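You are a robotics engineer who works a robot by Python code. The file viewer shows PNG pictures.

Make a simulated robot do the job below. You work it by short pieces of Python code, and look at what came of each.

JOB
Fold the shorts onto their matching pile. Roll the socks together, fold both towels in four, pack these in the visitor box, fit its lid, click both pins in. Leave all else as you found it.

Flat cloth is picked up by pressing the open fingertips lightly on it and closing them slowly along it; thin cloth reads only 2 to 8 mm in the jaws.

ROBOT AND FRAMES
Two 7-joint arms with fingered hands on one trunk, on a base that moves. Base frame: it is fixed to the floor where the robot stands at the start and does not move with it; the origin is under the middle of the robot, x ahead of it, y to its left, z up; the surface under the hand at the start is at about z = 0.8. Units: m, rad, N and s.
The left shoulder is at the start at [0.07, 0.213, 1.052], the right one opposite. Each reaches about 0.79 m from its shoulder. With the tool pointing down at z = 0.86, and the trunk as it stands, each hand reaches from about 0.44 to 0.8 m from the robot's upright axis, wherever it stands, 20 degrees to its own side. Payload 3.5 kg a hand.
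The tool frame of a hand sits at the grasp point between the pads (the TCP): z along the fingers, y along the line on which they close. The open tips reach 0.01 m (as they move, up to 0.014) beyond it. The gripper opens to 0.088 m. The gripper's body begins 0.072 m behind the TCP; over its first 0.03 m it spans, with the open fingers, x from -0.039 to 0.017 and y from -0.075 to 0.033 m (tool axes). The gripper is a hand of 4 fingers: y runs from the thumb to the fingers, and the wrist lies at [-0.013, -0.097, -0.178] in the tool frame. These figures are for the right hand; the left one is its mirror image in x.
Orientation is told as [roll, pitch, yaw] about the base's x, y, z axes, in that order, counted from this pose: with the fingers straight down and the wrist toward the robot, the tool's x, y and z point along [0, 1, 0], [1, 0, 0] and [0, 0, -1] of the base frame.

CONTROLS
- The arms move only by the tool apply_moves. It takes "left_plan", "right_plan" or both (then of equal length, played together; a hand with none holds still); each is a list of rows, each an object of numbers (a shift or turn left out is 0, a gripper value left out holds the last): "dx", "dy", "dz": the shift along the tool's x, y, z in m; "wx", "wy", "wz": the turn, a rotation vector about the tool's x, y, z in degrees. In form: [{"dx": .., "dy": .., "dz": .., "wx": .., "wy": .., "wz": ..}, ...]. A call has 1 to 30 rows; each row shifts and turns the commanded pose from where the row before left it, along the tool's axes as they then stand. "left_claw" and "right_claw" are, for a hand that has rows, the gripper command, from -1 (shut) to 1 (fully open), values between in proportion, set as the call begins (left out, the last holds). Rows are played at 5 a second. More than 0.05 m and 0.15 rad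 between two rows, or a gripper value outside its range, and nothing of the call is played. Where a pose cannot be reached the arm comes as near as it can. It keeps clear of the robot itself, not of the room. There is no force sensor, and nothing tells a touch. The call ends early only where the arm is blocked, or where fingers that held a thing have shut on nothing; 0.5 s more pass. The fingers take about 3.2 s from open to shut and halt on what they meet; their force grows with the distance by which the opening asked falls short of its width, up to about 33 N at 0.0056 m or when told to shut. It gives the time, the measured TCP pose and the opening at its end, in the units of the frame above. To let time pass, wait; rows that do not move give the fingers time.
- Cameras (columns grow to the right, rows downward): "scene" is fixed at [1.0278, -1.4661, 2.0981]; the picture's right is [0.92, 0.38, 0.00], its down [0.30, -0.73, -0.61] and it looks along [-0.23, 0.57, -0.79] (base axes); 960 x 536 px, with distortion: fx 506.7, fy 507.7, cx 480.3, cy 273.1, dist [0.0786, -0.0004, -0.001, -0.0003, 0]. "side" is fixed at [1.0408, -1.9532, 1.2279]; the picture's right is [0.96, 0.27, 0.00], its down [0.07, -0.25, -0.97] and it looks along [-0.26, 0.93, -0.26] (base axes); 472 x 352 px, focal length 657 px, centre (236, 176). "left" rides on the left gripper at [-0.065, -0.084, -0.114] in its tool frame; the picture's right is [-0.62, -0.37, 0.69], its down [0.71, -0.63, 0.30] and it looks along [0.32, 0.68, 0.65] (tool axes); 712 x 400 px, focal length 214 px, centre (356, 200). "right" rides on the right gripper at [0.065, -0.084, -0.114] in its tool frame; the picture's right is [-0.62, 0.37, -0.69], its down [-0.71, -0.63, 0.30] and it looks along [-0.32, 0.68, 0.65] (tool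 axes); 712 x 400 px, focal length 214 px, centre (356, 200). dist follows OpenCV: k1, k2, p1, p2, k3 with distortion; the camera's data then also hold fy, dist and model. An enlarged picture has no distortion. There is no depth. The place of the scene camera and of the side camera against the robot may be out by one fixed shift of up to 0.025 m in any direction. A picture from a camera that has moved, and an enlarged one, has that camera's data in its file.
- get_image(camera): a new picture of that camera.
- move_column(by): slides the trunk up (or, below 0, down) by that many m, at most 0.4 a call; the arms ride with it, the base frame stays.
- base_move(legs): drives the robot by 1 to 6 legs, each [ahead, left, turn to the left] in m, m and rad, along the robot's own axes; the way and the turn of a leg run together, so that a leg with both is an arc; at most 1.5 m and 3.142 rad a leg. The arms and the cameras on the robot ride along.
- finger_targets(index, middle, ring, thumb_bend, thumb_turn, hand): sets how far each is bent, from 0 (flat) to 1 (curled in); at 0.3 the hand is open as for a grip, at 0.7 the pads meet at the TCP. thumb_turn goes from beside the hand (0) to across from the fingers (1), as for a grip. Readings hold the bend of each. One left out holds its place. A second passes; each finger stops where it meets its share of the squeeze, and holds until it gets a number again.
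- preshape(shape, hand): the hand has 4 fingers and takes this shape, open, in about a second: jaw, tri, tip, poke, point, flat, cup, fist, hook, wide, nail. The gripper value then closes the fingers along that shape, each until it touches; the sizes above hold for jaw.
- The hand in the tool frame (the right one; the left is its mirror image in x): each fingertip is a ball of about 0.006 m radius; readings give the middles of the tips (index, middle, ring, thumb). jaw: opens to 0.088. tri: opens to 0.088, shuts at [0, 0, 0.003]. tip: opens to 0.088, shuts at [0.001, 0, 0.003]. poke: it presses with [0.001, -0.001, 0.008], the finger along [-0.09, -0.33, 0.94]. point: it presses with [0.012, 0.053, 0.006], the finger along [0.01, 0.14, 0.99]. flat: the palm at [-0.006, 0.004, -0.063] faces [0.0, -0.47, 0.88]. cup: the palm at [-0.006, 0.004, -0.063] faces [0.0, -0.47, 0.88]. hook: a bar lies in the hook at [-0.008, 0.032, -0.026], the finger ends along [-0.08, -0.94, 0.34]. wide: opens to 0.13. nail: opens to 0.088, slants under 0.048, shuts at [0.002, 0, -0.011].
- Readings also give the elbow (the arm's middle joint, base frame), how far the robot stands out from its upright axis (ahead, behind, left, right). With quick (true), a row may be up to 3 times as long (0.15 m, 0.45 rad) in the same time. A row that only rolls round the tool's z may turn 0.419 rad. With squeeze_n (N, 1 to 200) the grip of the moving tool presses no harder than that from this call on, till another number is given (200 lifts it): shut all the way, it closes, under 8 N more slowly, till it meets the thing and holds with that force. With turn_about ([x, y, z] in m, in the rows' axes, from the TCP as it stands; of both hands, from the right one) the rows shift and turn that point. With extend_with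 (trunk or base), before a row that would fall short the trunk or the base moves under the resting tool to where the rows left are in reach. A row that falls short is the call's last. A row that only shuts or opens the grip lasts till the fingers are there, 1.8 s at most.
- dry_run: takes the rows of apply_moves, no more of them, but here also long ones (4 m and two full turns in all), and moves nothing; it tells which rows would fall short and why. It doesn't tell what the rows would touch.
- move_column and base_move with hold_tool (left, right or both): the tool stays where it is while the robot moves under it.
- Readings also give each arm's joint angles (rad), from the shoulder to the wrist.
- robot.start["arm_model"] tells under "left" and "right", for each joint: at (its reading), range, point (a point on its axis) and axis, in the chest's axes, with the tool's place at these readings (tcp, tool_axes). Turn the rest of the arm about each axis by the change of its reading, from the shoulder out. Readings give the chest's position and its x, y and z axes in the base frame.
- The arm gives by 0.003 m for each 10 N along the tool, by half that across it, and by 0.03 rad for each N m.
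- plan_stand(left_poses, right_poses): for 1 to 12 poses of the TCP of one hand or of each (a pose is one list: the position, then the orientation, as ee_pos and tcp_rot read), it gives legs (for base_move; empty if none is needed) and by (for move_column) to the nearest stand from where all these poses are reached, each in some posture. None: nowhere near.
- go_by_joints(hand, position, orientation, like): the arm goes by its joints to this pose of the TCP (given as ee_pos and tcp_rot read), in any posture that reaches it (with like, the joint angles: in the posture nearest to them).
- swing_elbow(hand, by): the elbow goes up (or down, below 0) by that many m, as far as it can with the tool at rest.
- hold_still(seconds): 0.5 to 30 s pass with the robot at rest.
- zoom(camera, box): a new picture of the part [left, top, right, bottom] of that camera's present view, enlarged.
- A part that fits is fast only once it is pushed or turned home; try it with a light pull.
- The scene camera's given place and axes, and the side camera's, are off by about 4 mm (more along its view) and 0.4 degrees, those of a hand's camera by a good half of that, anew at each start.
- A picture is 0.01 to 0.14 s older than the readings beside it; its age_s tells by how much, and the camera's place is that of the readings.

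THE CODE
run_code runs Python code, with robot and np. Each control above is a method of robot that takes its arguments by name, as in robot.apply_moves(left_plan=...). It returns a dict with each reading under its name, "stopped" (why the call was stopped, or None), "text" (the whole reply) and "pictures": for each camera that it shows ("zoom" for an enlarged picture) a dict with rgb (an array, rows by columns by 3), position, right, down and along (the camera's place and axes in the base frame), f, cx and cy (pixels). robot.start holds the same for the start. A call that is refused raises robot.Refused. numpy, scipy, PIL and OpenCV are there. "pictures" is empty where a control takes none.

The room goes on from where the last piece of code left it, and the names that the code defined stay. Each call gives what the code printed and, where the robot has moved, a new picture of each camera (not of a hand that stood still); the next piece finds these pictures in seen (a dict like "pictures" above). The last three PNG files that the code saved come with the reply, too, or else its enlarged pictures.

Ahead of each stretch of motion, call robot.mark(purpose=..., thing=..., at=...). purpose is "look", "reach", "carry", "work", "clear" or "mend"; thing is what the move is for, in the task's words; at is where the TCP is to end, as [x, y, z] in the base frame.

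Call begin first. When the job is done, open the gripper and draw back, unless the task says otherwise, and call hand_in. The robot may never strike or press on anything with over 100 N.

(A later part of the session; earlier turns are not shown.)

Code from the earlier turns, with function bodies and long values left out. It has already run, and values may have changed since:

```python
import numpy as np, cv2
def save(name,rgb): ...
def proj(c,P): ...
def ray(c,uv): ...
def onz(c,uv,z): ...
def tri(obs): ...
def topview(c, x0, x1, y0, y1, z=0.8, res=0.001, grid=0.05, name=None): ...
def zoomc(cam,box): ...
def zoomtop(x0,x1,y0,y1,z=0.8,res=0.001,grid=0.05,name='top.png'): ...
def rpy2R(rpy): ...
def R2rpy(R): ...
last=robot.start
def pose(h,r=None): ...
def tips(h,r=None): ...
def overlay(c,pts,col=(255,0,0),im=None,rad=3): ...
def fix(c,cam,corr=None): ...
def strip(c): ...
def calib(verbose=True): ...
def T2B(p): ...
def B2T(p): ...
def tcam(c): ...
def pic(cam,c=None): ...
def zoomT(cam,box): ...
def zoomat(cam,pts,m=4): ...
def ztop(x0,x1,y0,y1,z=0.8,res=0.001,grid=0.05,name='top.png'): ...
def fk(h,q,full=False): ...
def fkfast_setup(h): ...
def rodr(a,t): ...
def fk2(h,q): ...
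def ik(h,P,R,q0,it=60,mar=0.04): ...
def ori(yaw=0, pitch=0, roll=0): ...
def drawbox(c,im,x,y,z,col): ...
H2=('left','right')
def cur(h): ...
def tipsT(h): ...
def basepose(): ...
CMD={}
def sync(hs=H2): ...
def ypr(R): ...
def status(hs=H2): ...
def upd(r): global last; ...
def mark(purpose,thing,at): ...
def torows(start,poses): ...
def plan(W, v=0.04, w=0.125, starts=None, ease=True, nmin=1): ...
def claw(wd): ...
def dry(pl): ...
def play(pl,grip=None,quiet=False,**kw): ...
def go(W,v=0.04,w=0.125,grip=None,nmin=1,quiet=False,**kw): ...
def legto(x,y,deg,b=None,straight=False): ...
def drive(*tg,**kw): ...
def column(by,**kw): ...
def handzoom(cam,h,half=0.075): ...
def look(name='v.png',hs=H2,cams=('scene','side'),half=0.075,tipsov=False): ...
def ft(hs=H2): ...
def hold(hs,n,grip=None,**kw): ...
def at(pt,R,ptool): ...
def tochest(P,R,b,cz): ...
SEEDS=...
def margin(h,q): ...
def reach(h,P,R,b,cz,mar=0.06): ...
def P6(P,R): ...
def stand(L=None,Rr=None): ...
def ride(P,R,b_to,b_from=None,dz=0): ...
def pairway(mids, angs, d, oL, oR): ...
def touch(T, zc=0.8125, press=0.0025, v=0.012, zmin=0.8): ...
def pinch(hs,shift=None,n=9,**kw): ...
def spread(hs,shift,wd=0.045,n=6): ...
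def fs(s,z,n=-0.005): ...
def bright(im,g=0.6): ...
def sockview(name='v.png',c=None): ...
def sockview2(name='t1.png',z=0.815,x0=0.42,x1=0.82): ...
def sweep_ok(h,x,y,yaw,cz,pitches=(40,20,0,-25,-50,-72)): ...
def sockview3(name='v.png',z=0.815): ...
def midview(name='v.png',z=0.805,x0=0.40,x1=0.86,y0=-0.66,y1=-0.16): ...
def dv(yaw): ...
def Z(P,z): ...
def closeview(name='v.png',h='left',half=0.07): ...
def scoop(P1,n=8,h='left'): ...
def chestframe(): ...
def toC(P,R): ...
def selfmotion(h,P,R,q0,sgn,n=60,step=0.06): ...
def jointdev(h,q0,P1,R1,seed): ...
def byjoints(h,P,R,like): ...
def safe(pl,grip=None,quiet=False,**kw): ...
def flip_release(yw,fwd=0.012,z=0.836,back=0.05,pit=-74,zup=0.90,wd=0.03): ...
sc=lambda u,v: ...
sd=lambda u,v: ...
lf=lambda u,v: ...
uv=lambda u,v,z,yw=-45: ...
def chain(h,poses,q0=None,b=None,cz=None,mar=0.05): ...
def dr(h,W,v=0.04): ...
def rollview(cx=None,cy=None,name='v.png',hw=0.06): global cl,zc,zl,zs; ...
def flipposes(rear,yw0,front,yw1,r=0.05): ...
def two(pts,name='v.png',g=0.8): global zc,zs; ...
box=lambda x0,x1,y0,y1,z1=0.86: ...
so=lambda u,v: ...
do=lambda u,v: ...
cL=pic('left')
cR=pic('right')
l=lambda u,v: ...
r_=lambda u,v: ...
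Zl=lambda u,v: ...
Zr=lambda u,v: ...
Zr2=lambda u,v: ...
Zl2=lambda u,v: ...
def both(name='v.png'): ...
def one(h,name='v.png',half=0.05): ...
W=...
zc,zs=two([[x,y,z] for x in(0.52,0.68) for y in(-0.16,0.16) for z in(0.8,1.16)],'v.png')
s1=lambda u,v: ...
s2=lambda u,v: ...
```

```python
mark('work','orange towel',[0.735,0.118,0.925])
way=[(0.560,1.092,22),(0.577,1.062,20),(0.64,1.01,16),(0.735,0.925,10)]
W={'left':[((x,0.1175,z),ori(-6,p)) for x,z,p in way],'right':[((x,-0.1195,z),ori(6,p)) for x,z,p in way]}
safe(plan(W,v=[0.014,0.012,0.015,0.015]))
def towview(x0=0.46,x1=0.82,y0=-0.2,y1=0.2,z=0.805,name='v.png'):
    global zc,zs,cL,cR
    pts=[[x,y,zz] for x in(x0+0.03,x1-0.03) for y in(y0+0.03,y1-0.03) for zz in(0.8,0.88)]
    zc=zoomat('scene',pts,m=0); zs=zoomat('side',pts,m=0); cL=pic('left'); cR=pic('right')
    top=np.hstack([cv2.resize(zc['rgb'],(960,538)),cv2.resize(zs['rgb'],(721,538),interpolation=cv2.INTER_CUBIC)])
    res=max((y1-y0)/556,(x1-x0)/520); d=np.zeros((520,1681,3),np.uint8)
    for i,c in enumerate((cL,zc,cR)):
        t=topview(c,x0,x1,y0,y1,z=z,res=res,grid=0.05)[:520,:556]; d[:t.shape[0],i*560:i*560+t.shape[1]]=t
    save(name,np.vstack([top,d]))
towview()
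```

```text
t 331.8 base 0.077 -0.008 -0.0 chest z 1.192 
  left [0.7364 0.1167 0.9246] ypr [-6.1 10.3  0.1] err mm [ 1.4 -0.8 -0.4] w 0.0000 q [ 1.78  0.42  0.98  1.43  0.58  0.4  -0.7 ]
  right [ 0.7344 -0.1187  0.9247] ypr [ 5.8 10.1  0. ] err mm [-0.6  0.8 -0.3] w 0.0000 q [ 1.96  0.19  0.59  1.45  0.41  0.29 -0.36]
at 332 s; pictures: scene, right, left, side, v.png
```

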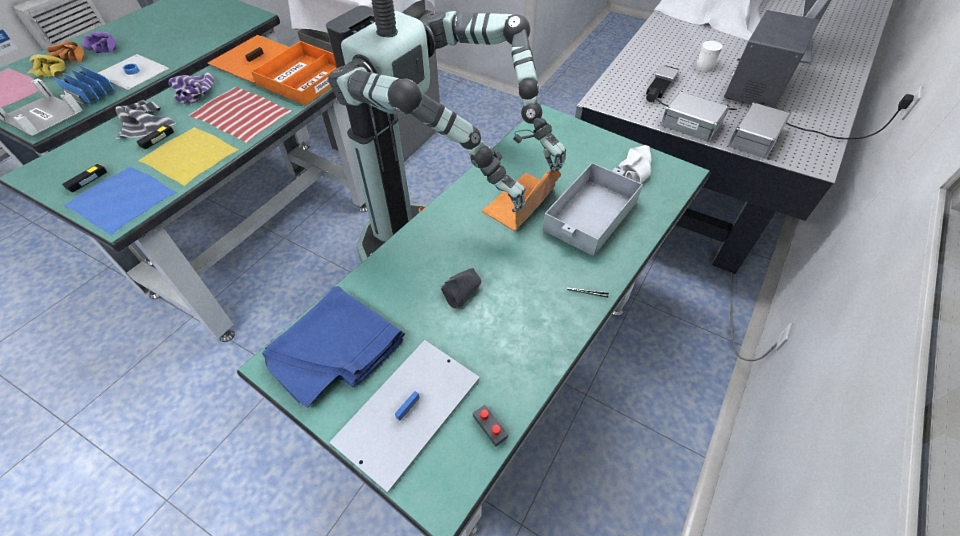

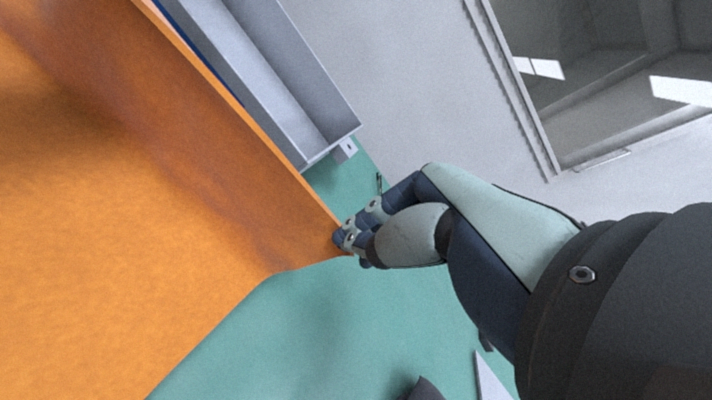

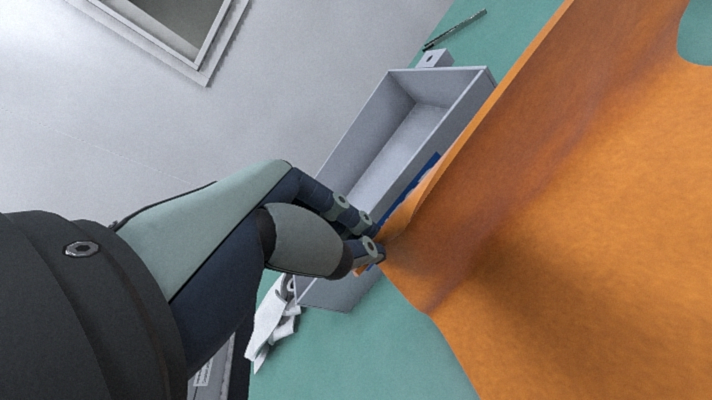

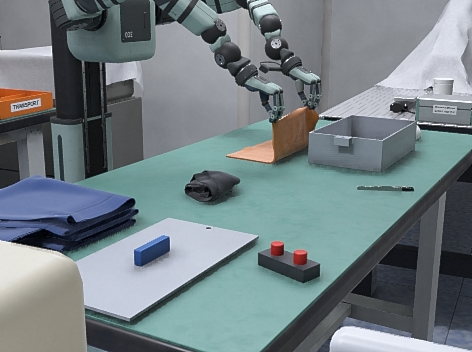

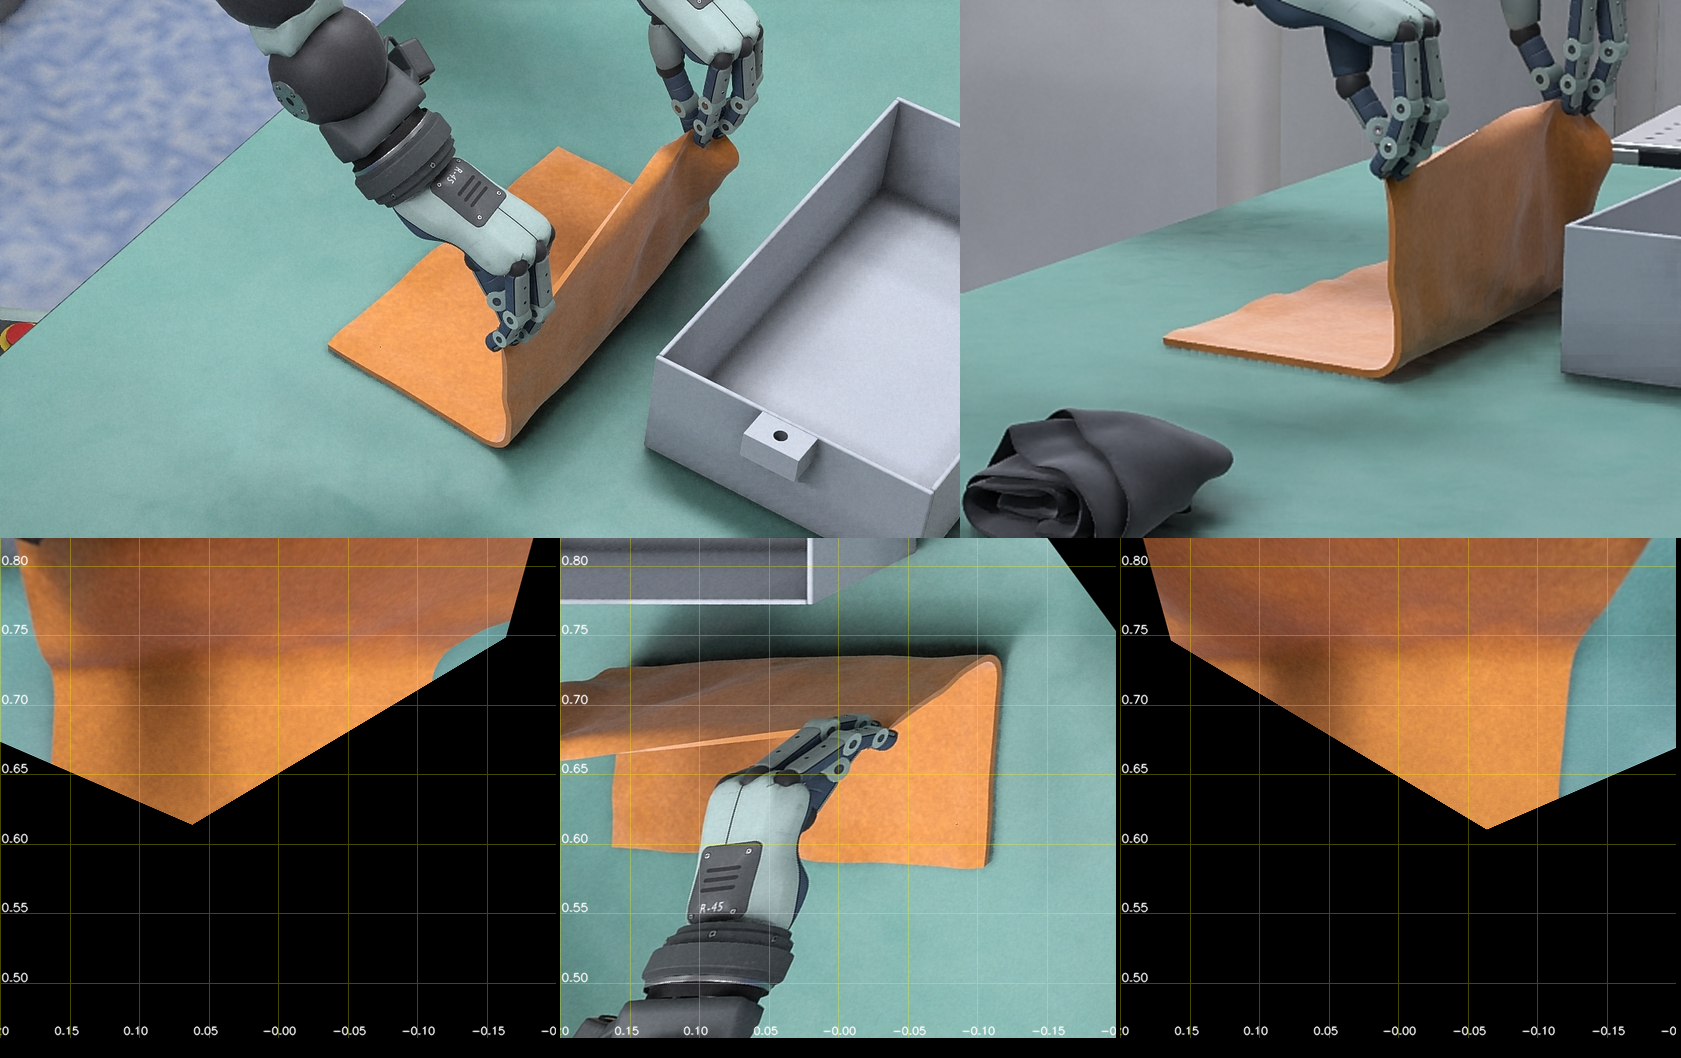

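```python
L1=np.array([0.615,0.141]); R1=np.array([0.591,-0.091]); L0=CMD['left'][0][:2].copy(); R0_=CMD['right'][0][:2].copy()
mark('work','orange towel',[L1[0],L1[1],0.82])
way=[(0.27,0.914,16),(0.60,0.884,24),(0.85,0.850,31),(0.98,0.827,35)]
W={'left':[(np.append(L0+(L1-L0)*a,z),ori(-6-3*a,p)) for a,z,p in way],'right':[(np.append(R0_+(R1-R0_)*a,z),ori(6-5*a,p)) for a,z,p in way]}
safe(plan(W,v=[0.014,0.016,0.014,0.01]))
towview(0.5,0.78,-0.16,0.2)
```

```text
t 335.3 base 0.077 -0.008 -0.0 chest z 1.192 
  left [0.619  0.1402 0.827 ] ypr [-8.8 34.9 -0.1] err mm [ 1.6 -0.3  0. ] w 0.0000 q [ 1.52  0.37  0.25  1.76 -1.1   1.1  -1.47]
  right [ 0.5932 -0.0907  0.8271] ypr [ 1.1 34.9  0.2] err mm [-0.7  0.8  0.1] w 0.0000 q [ 1.55  0.16  0.65  1.85  0.6   1.5  -0.07]
at 335 s; pictures: scene, right, left, side, v.png
```

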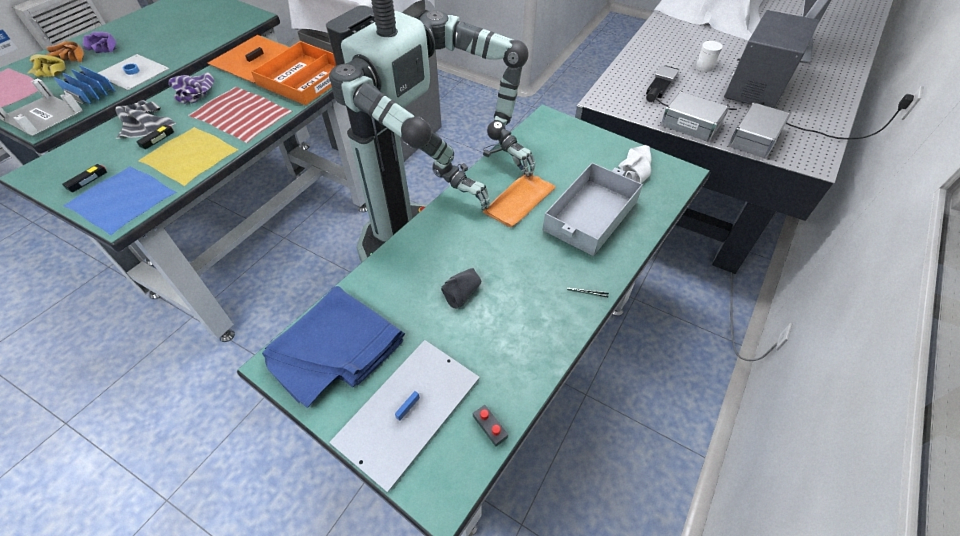

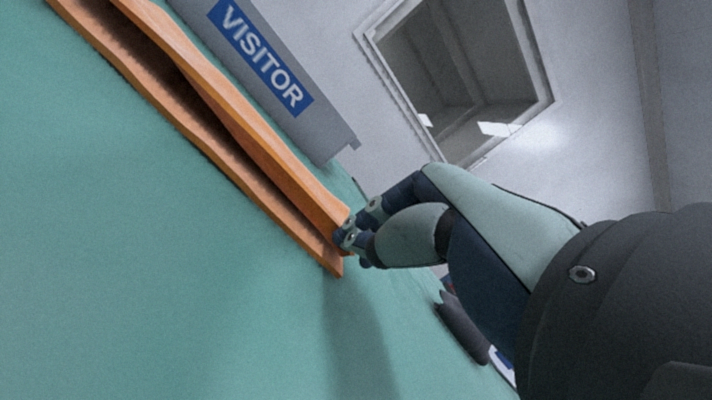

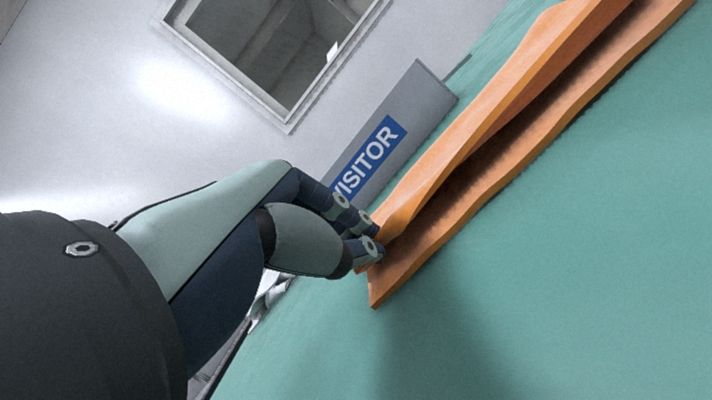

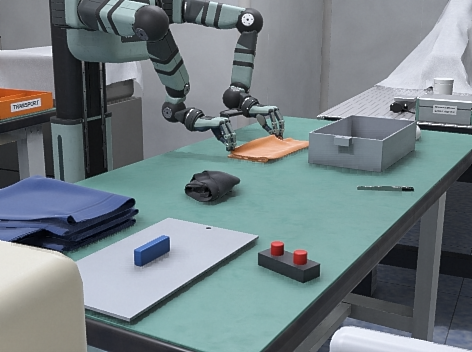

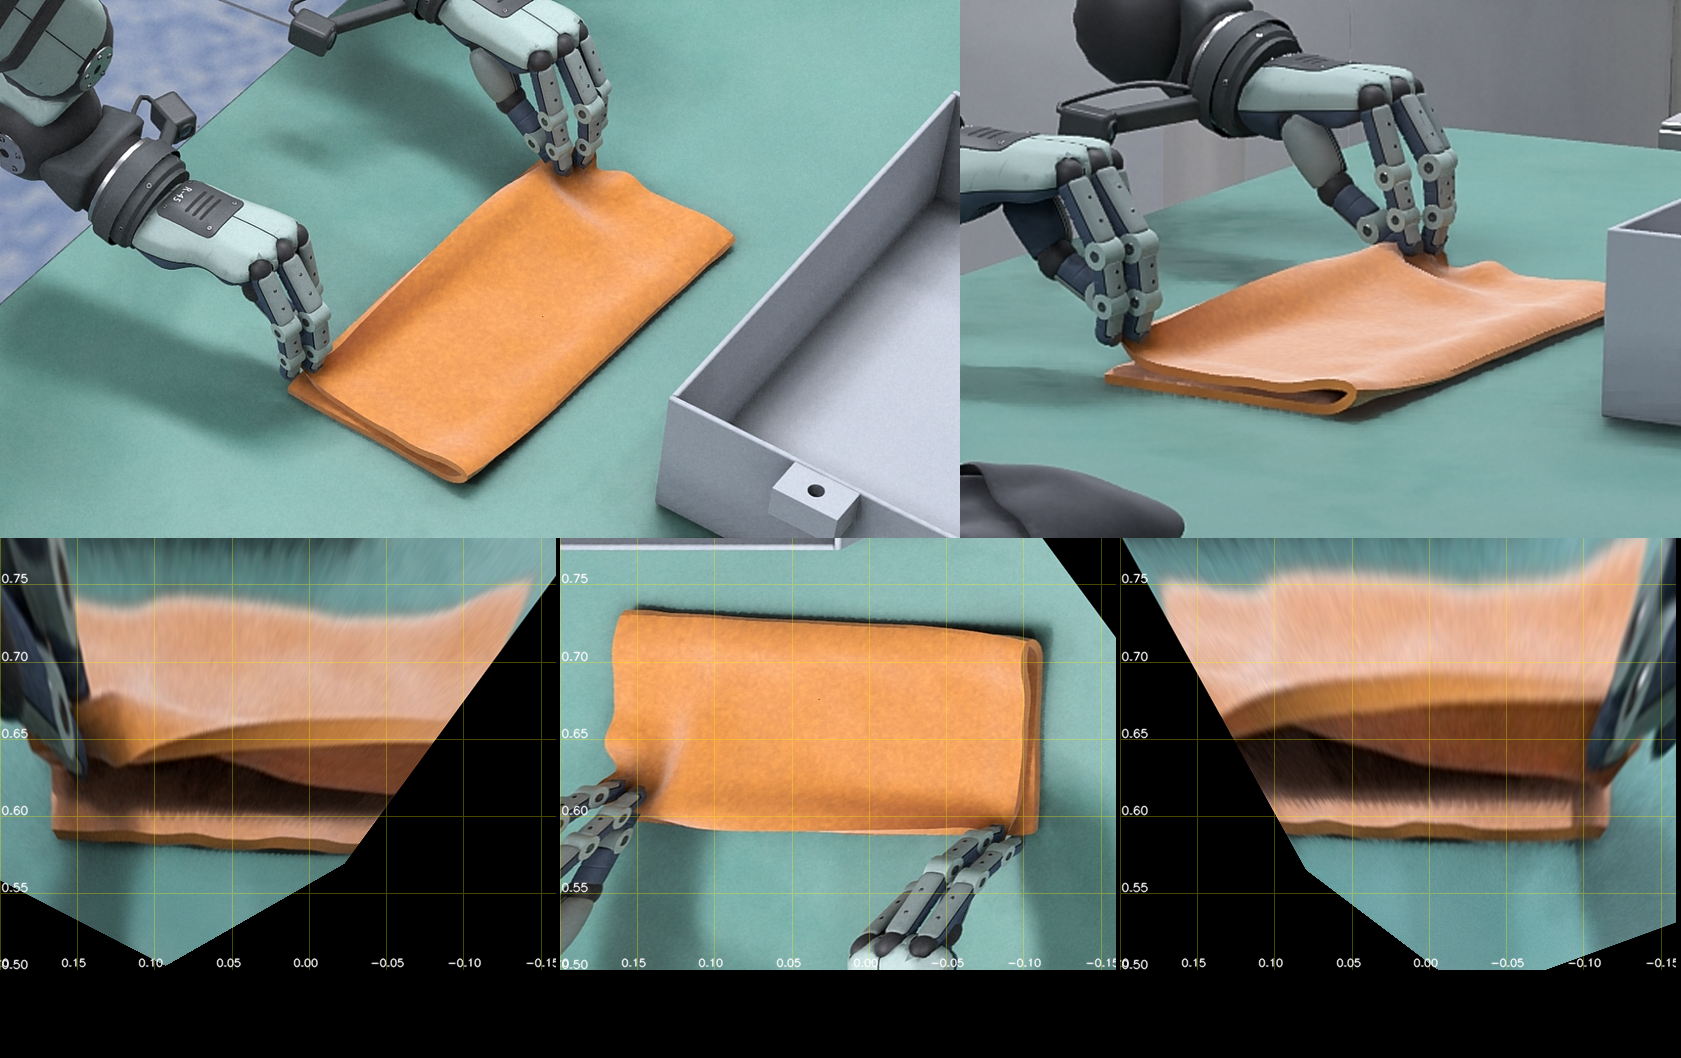

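```python
Lp=np.array([0.611,0.140,0.821]); Rp=np.array([0.594,-0.096,0.821])
safe(plan({'left':[(Lp,ori(-9,36))],'right':[(Rp,ori(1,36))]},v=0.004),quiet=True)
mark('clear','orange towel',Lp+[-0.04,0,0.08])
rel=[((-0.001,0,0.003),36),((-0.012,0,0.006),36),((-0.03,0,0.012),34),((-0.035,0,0.085),15)]
W={'left':[(Lp+d,ori(-9,p)) for d,p in rel],'right':[(Rp+d,ori(1,p)) for d,p in rel]}
safe(plan(W,v=[0.0011,0.005,0.009,0.025]),grip={'left':0.024,'right':0.024})
towview(0.5,0.78,-0.16,0.2,z=0.808)
```

```text
t 340.6 base 0.077 -0.008 -0.0 chest z 1.193 
  left [0.5769 0.1399 0.9061] ypr [-8.8 15.  -0.3] err mm [ 0.9 -0.1  0.1] w 0.0228 q [ 1.92  0.7   0.73  2.18  0.39  0.91 -0.67]
  right [ 0.5577 -0.0956  0.9056] ypr [ 0.8 15.   0.2] err mm [-1.3  0.4 -0.4] w 0.0241 q [ 0.45  0.41  2.54  2.15  1.04  1.5  -1.39]
at 341 s; pictures: scene, right, left, side, v.png
```

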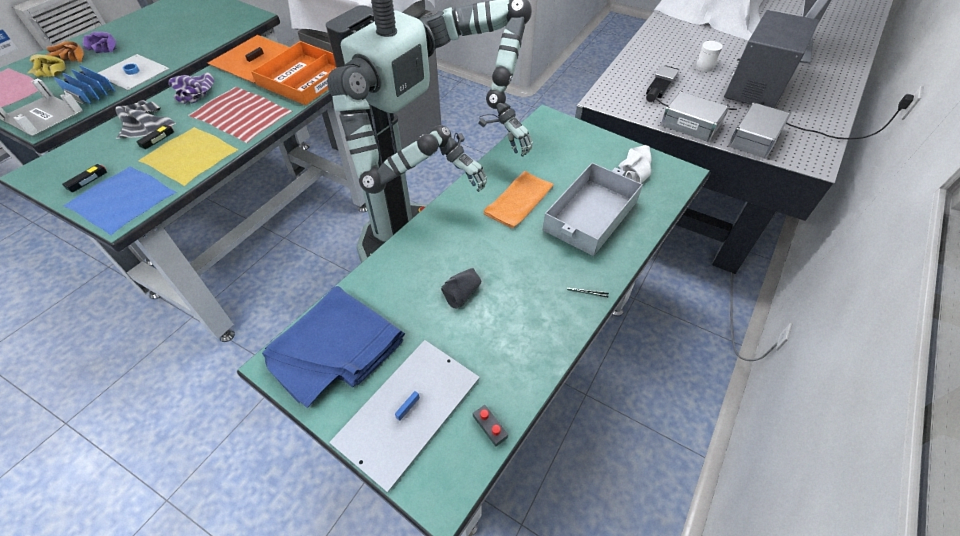

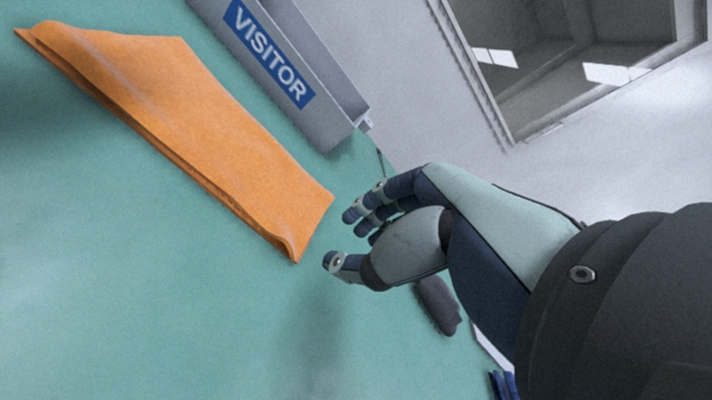

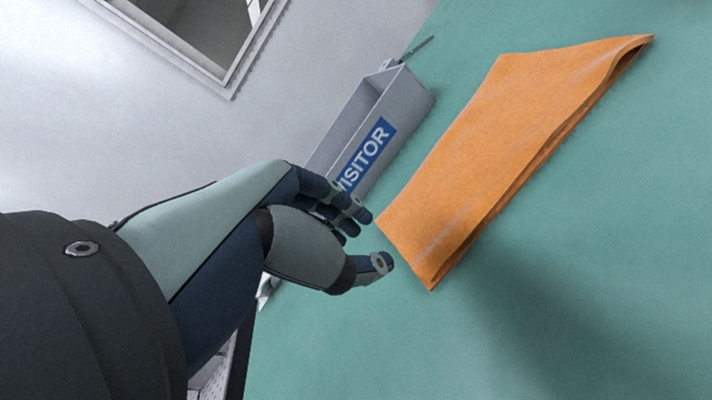

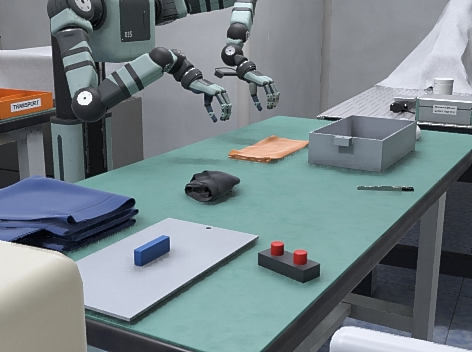

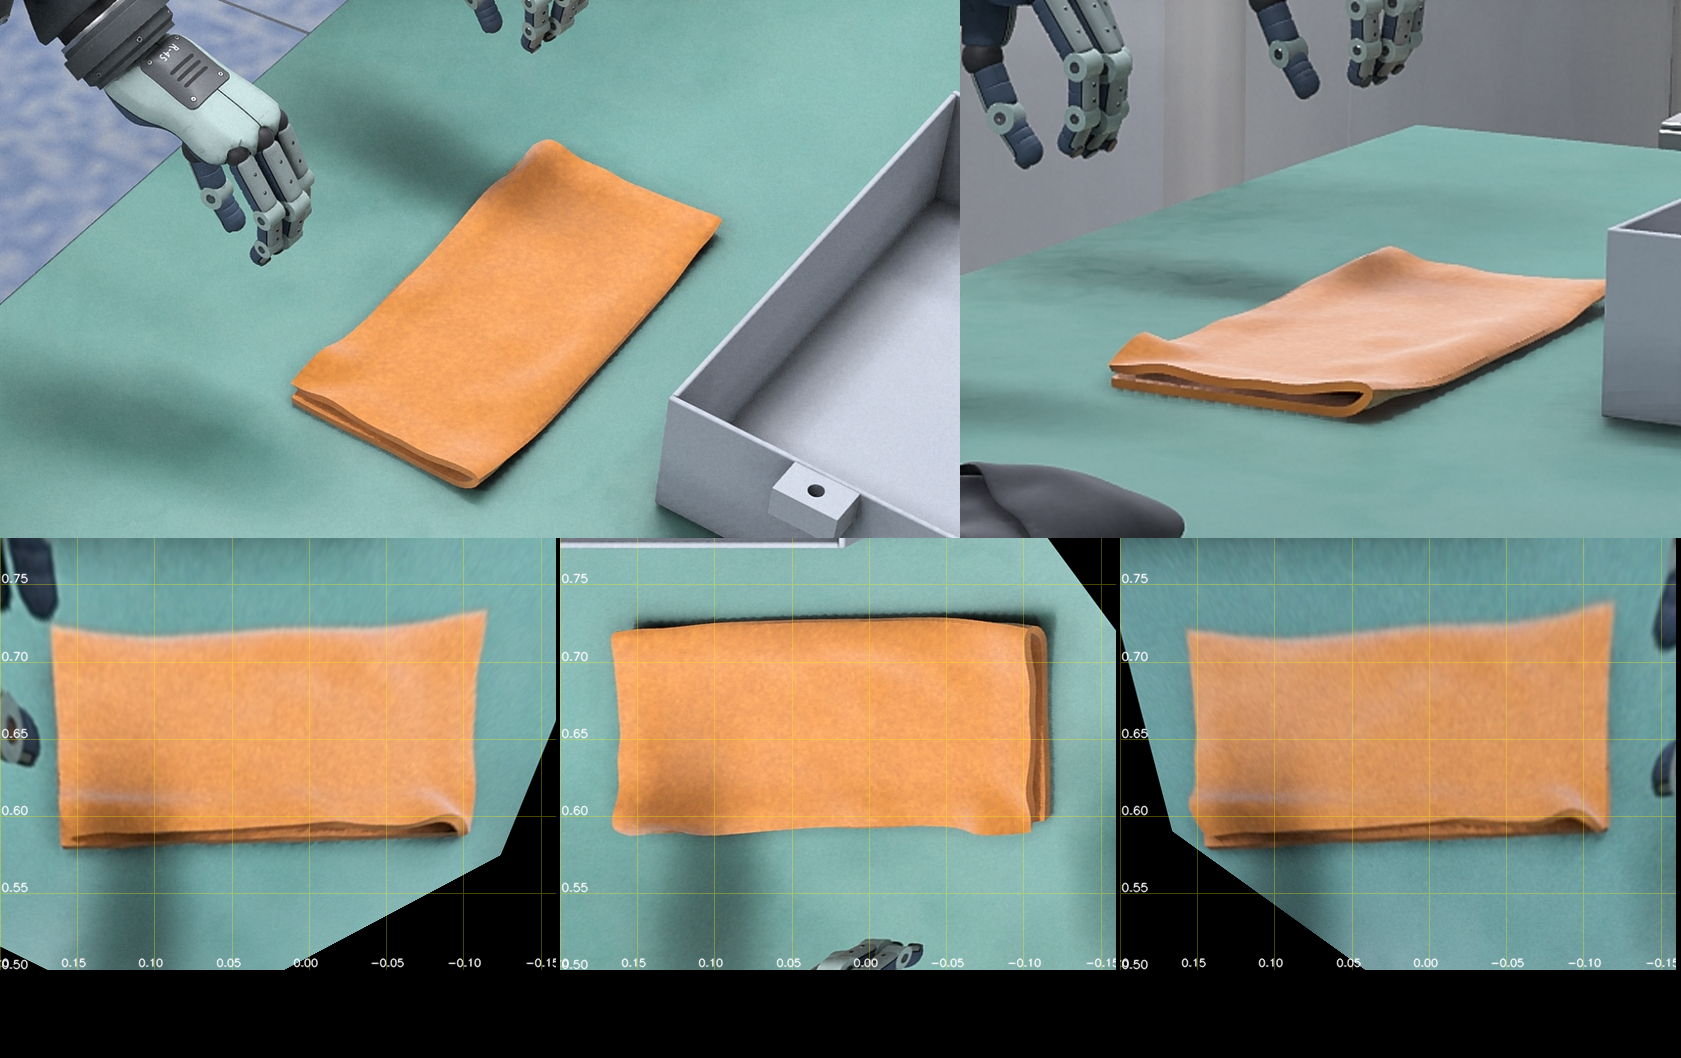

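```python
print(last['right_elbow'],last['left_elbow'],SEEDS['right'])
b2=(0.20,0.01,0); cz=1.193
seq=[((0.653,0.019,0.89),ori(92,0)),((0.653,0.019,0.815),ori(92,0)),((0.653,0.019,0.97),ori(92,10)),((0.653,-0.05,0.89),ori(92,25)),((0.653,-0.11,0.83),ori(92,36)),((0.653,-0.15,0.85),ori(92,36))]
for q,e in chain('right',[(np.array(p),R) for p,R in seq],[1.6,0.7,0.3,1.8,0.0,-0.5,-1.9],b2,cz): print(q.round(2),round(e,4))
P,R=ride(np.array(seq[0][0]),seq[0][1],b2)
q1,e,dev=jointdev('right',np.array(last['right_joint angles']),P,R,[1.6,0.7,0.3,1.8,0.0,-0.5,-1.9]); print(q1.round(2),e); print(dev.round(3))
```

```text
[0.201, -0.3871, 0.954] [0.462, 0.2721, 1.253] [array([ 2.56546,  0.38048, -0.90094,  1.96105, -0.96168, -0.10612, -0.06196]), array([ 2.06,  0.61, -0.57,  1.93, -0.53,  0.44, -0.44]), array([ 1.9, -0.2, -0.1,  1.5, -0. ,  0.3,  1. ]), array([ 2. ,  1.2, -1.2,  1.5, -0.8,  0.5, -1.8])]
[ 1.91  0.25  0.7   1.67  0.1  -0.34 -1.59] 0.0
[ 1.71  0.2   0.66  1.53  0.03 -0.3  -1.67] 0.0001
[ 2.02  0.41  0.76  1.76  0.02 -0.44 -1.56] 0.0
[ 1.71  0.64  0.67  1.63 -0.27 -0.59 -1.84] 0.0
[ 1.35  0.73  0.79  1.29 -0.53 -0.91 -1.86] 0.0
[ 1.4   0.81  0.77  1.3  -0.53 -0.99 -1.85] 0.0
[ 1.91  0.25  0.7   1.69  0.1  -0.33 -1.59] 2.8735048599810867e-05
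[[ 0.556 -0.095  0.907  0.829 15.076  0.161]
 [ 0.549 -0.003  0.922 15.679 16.287  5.533]
 [ 0.527  0.067  0.929 30.425 17.59   7.912]
 [ 0.501  0.113  0.926 44.538 17.96   7.983]
 [ 0.479  0.134  0.914 57.474 16.883  6.662]
 [ 0.47   0.13   0.896 68.789 14.308  4.777]
 [ 0.477  0.105  0.881 78.278 10.454  2.878]
 [ 0.499  0.061  0.877 85.962  5.606  1.243]
 [ 0.53   0.001  0.89  91.986  0.003 -0.001]]
at 341 s; pictures: none, as the robot has not moved
```

```python
mark('reach','orange towel',[0.653,0.019,0.815])
drive((0.20,0.01,0))
dr('right',[(np.array(p),R) for p,R in seq])
```

```text
t 342.6 base 0.198 0.008 0.0 chest z 1.193 
  left [0.6968 0.1573 0.906 ] ypr [-8.8 15.1 -0.2] err mm [0. 0. 0.] w 0.0228 q [ 1.92  0.69  0.73  2.18  0.4   0.91 -0.67]
  right [ 0.6784 -0.0779  0.906 ] ypr [ 0.8 15.2  0.2] err mm [0. 0. 0.] w 0.0241 q [ 0.45  0.42  2.54  2.15  1.04  1.51 -1.39]
31 right hand would fall short: row 4, 5, 6, 7, 8, 9, 10, 11, 12, 13, 14, 15, 16, 22, 25, 29, 30 (row 4: joint 3, 7 at its end (1 is at the shoulder); short by 0.003 m and 0.052 rad; another posture of the arm reaches the last pose; with extend_with the robot looks for a place from which the rows are in reach)
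right fingertips at the last pose, as now bent (base frame): [[0.597, -0.275, 0.847], [0.612, -0.279, 0.846], [0.626, -0.282, 0.849], [0.597, -0.305, 0.825]]
at 343 s; pictures: scene, right, left, side
```

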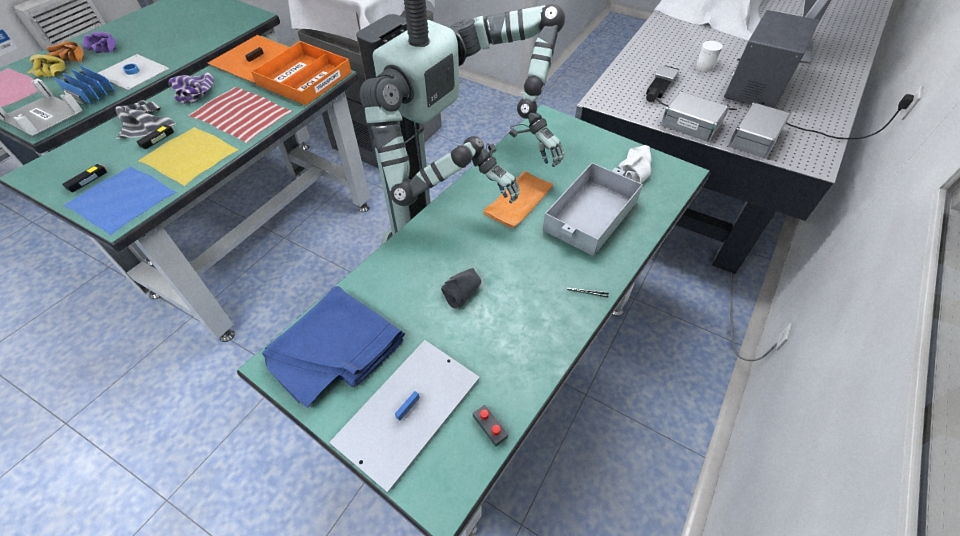

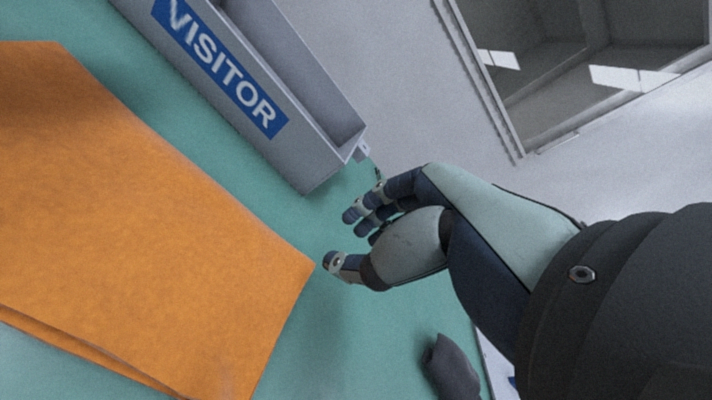

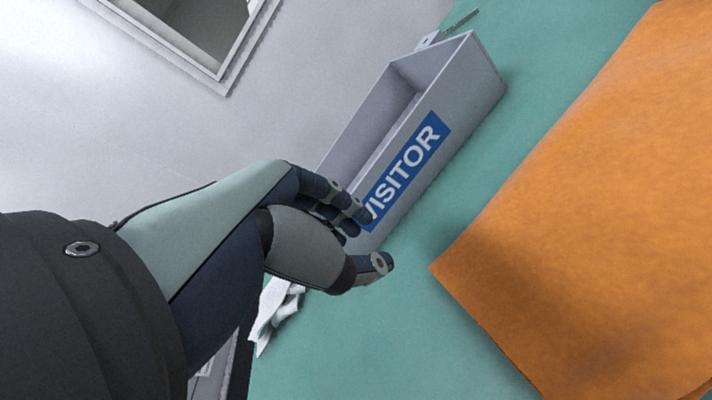

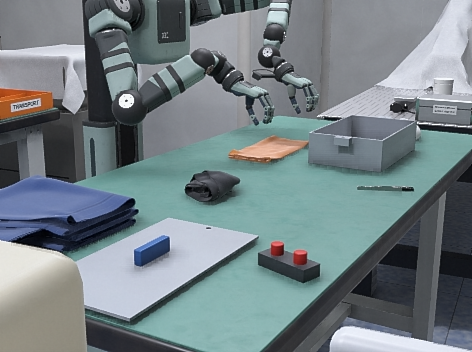

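```python
r=upd(robot.swing_elbow(hand='right',by=0.25)); sync(); status(['right']); print(last['right_elbow'])
dr('right',[(np.array(p),R) for p,R in seq])
```

```text
t 345.4 base 0.198 0.008 0.0 chest z 1.193 
  right [ 0.6797 -0.0779  0.9055] ypr [ 0.7 15.2  0.4] err mm [0. 0. 0.] w 0.0241 q [ 0.9   0.56  1.52  2.13 -1.33  1.52 -2.86]
[0.3781, -0.444, 1.0259]
31 right hand would fall short: row 4, 5, 6, 7, 8, 9, 10, 11, 12, 13, 14, 15, 16, 22, 29, 30 (row 4: joint 3, 7 at its end (1 is at the shoulder); short by 0.004 m and 0.052 rad; another posture of the arm reaches the last pose; with extend_with the robot looks for a place from which the rows are in reach)
right fingertips at the last pose, as now bent (base frame): [[0.596, -0.275, 0.848], [0.61, -0.279, 0.847], [0.625, -0.282, 0.85], [0.595, -0.306, 0.826]]
at 345 s; pictures: scene, side
```

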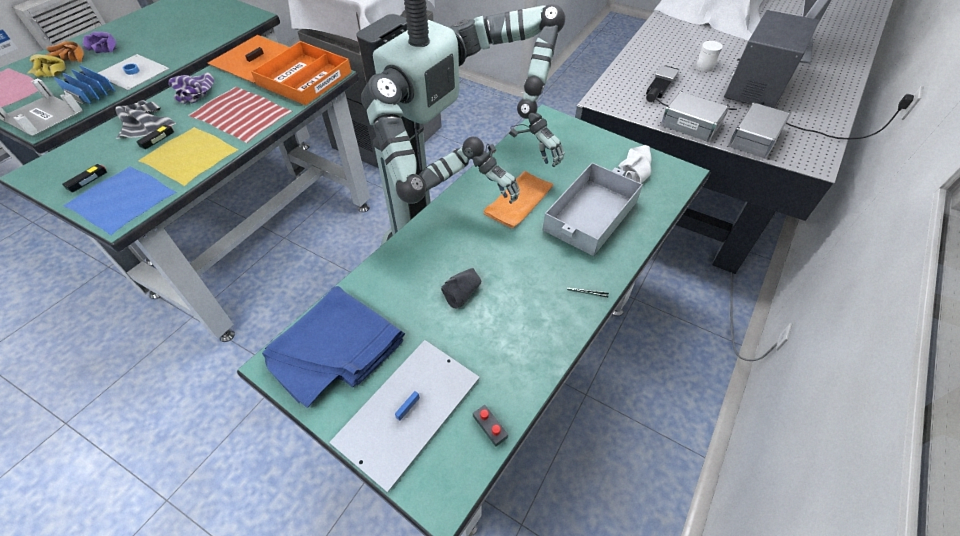

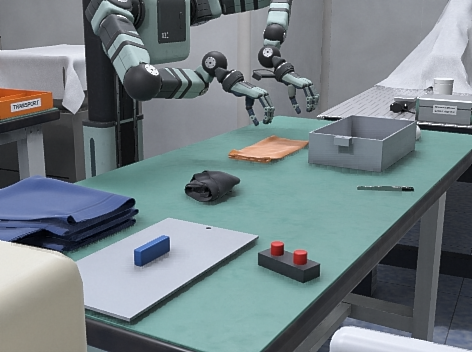

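```python
like=[1.91,0.25,0.7,1.67,0.1,-0.34,-1.59]
q1,e,dev=jointdev('right',np.array(last['right_joint angles']),np.array([0.653,0.019,0.90]),ori(92,0),like); print(q1.round(2),e); print(dev.round(3))
```

```text
[ 1.94  0.26  0.71  1.7   0.1  -0.34 -1.58] 0.00019148616217877436
[[  0.678  -0.077   0.906   0.666  15.279   0.253]
 [  0.718  -0.032   0.953  10.438  31.32   -3.116]
 [  0.734   0.024   0.993  26.486  43.525  -9.247]
 [  0.726   0.082   1.013  48.519  49.308 -18.881]
 [  0.704   0.126   1.008  70.256  47.433 -26.664]
 [  0.679   0.145   0.981  84.978  39.687 -26.924]
 [  0.66    0.131   0.943  92.302  28.469 -20.479]
 [  0.652   0.087   0.912  94.207  15.033 -10.601]
 [  0.653   0.019   0.9    92.019  -0.006  -0.005]]
at 345 s; pictures: none, as the robot has not moved
```

```python
mark('reach','white towel',[0.79,0.40,0.98])
safe(plan({'left':[((0.73,0.27,0.96),ori(-3,8)),((0.79,0.40,0.98),ori(5,5))]},v=0.04),grip={'left':0.04})
mark('reach','orange towel',[0.653,0.019,0.815])
byjoints('right',np.array([0.653,0.019,0.895]),ori(92,0),like)
cR=pic('right'); zc=zoomat('scene',box(0.57,0.74,-0.13,0.18,0.83),m=0)
save('v.png',np.hstack([topview(c,0.55,0.77,-0.15,0.19,z=0.81,res=0.0004,grid=0.02) for c in (cR,zc)]))
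```

```text
t 348.0 base 0.198 0.008 0.0 chest z 1.193 
  left [0.7897 0.3995 0.9803] ypr [4.8 5.1 0.1] err mm [-0.3 -0.5  0.3] w 0.0391 q [ 2.21  0.99  0.63  1.6   0.58  0.13 -0.91]
t 350.8 base 0.198 0.008 0.0 chest z 1.193 
  right [0.6532 0.019  0.8945] ypr [91.9 -0.1  0.2] err mm [0. 0. 0.] w 0.0241 q [ 1.94  0.24  0.68  1.7   0.07 -0.33 -1.56]
at 351 s; pictures: scene, right, left, side, v.png
```

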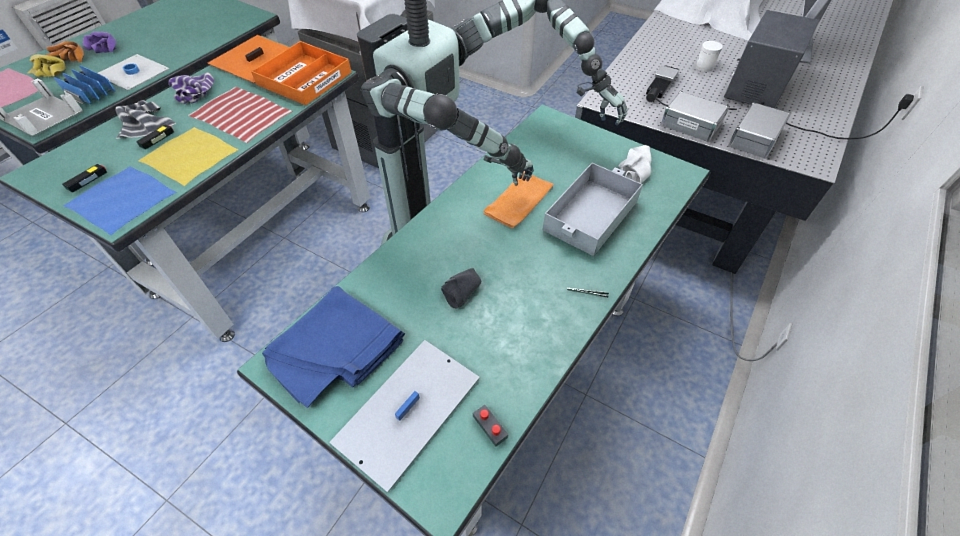

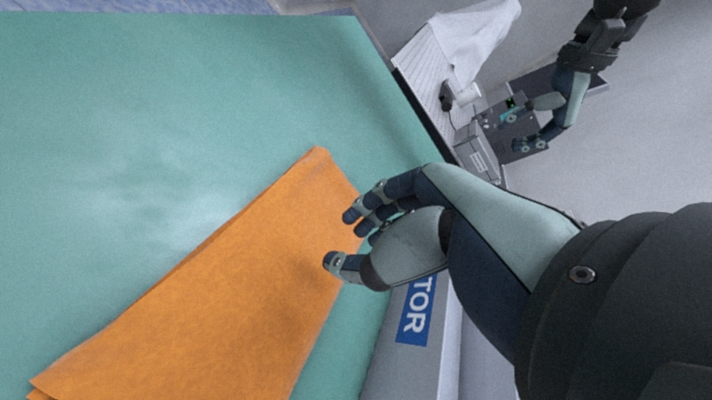

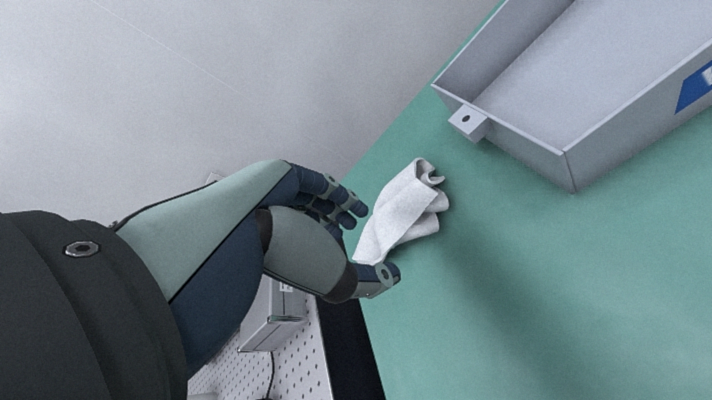

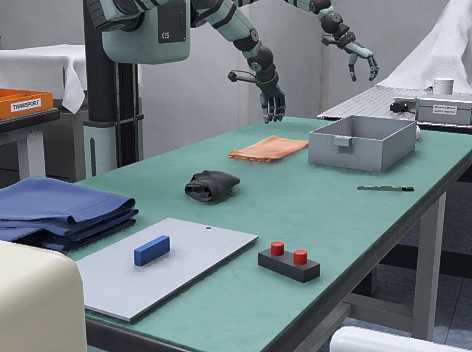

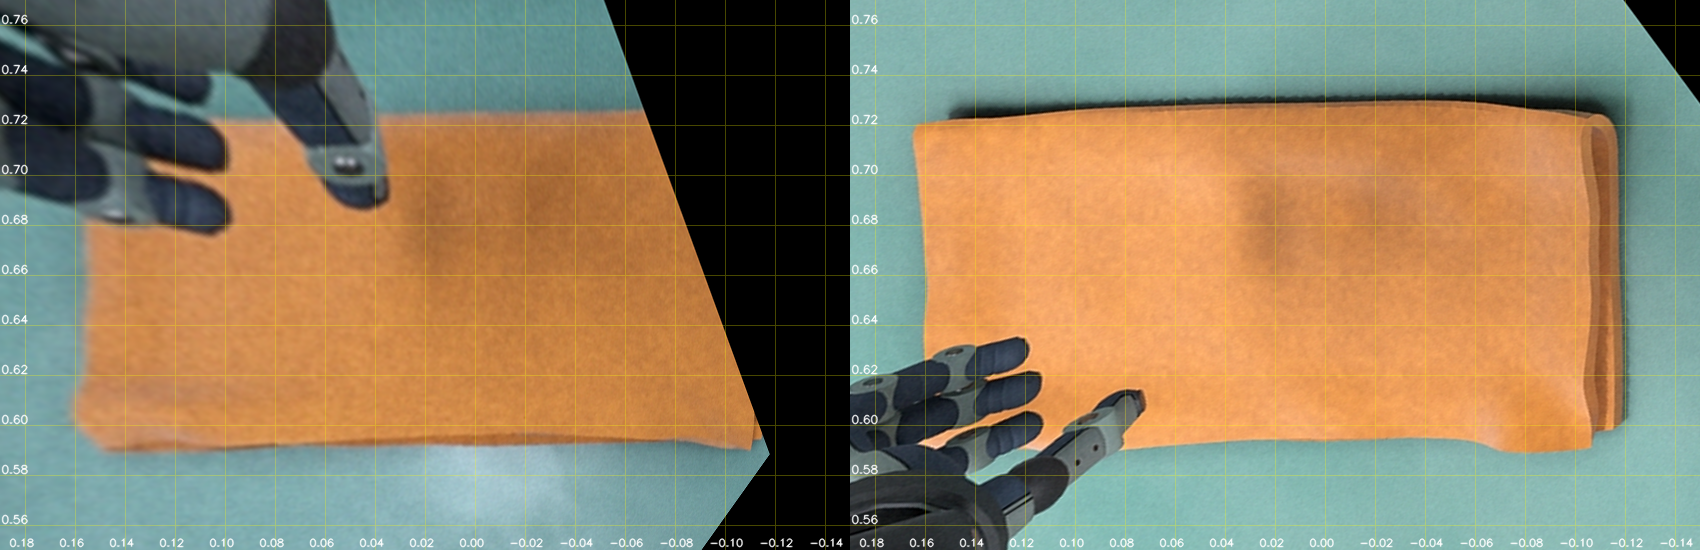

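```python
G=np.array([0.654,0.0205])
safe(plan({'right':[((G[0],G[1],0.832),ori(91,0))]},v=0.012),grip={'right':0.06},quiet=True)
touch({'right':G},zc=0.817,press=0.003)
pinch(['right'],{'right':(0,0,0.0005)},n=11)
towview(0.52,0.78,-0.16,0.2,z=0.808)
```

```text
t 355.1 base 0.198 0.008 0.0 chest z 1.193 
  right [0.6546 0.0212 0.8151] ypr [91.1 -0.  -0.1] err mm [0.6 0.7 3.3] w 0.0598 q [ 1.74  0.18  0.62  1.55 -0.   -0.26 -1.63]
  tips right [[4.9, 36.0, 2.9], [-9.4, 35.6, 2.7], [-22.9, 36.5, 1.1], [0.6, -36.8, 3.0]] z [0.8122 0.8124 0.814  0.8121]
t 360.5 base 0.198 0.008 0.0 chest z 1.193 
  right [0.6546 0.022  0.816 ] ypr [91.1 -0.  -0.2] err mm [0.6 1.5 3.7] w 0.0000 q [ 1.74  0.18  0.62  1.55 -0.   -0.26 -1.63]
  tips right [[4.9, 1.6, 3.0], [-9.5, 2.0, 3.6], [-23.0, -0.2, 1.2], [-1.5, -14.1, 2.3]] z [0.813  0.8124 0.8149 0.8137]
at 361 s; pictures: scene, right, side, v.png
```

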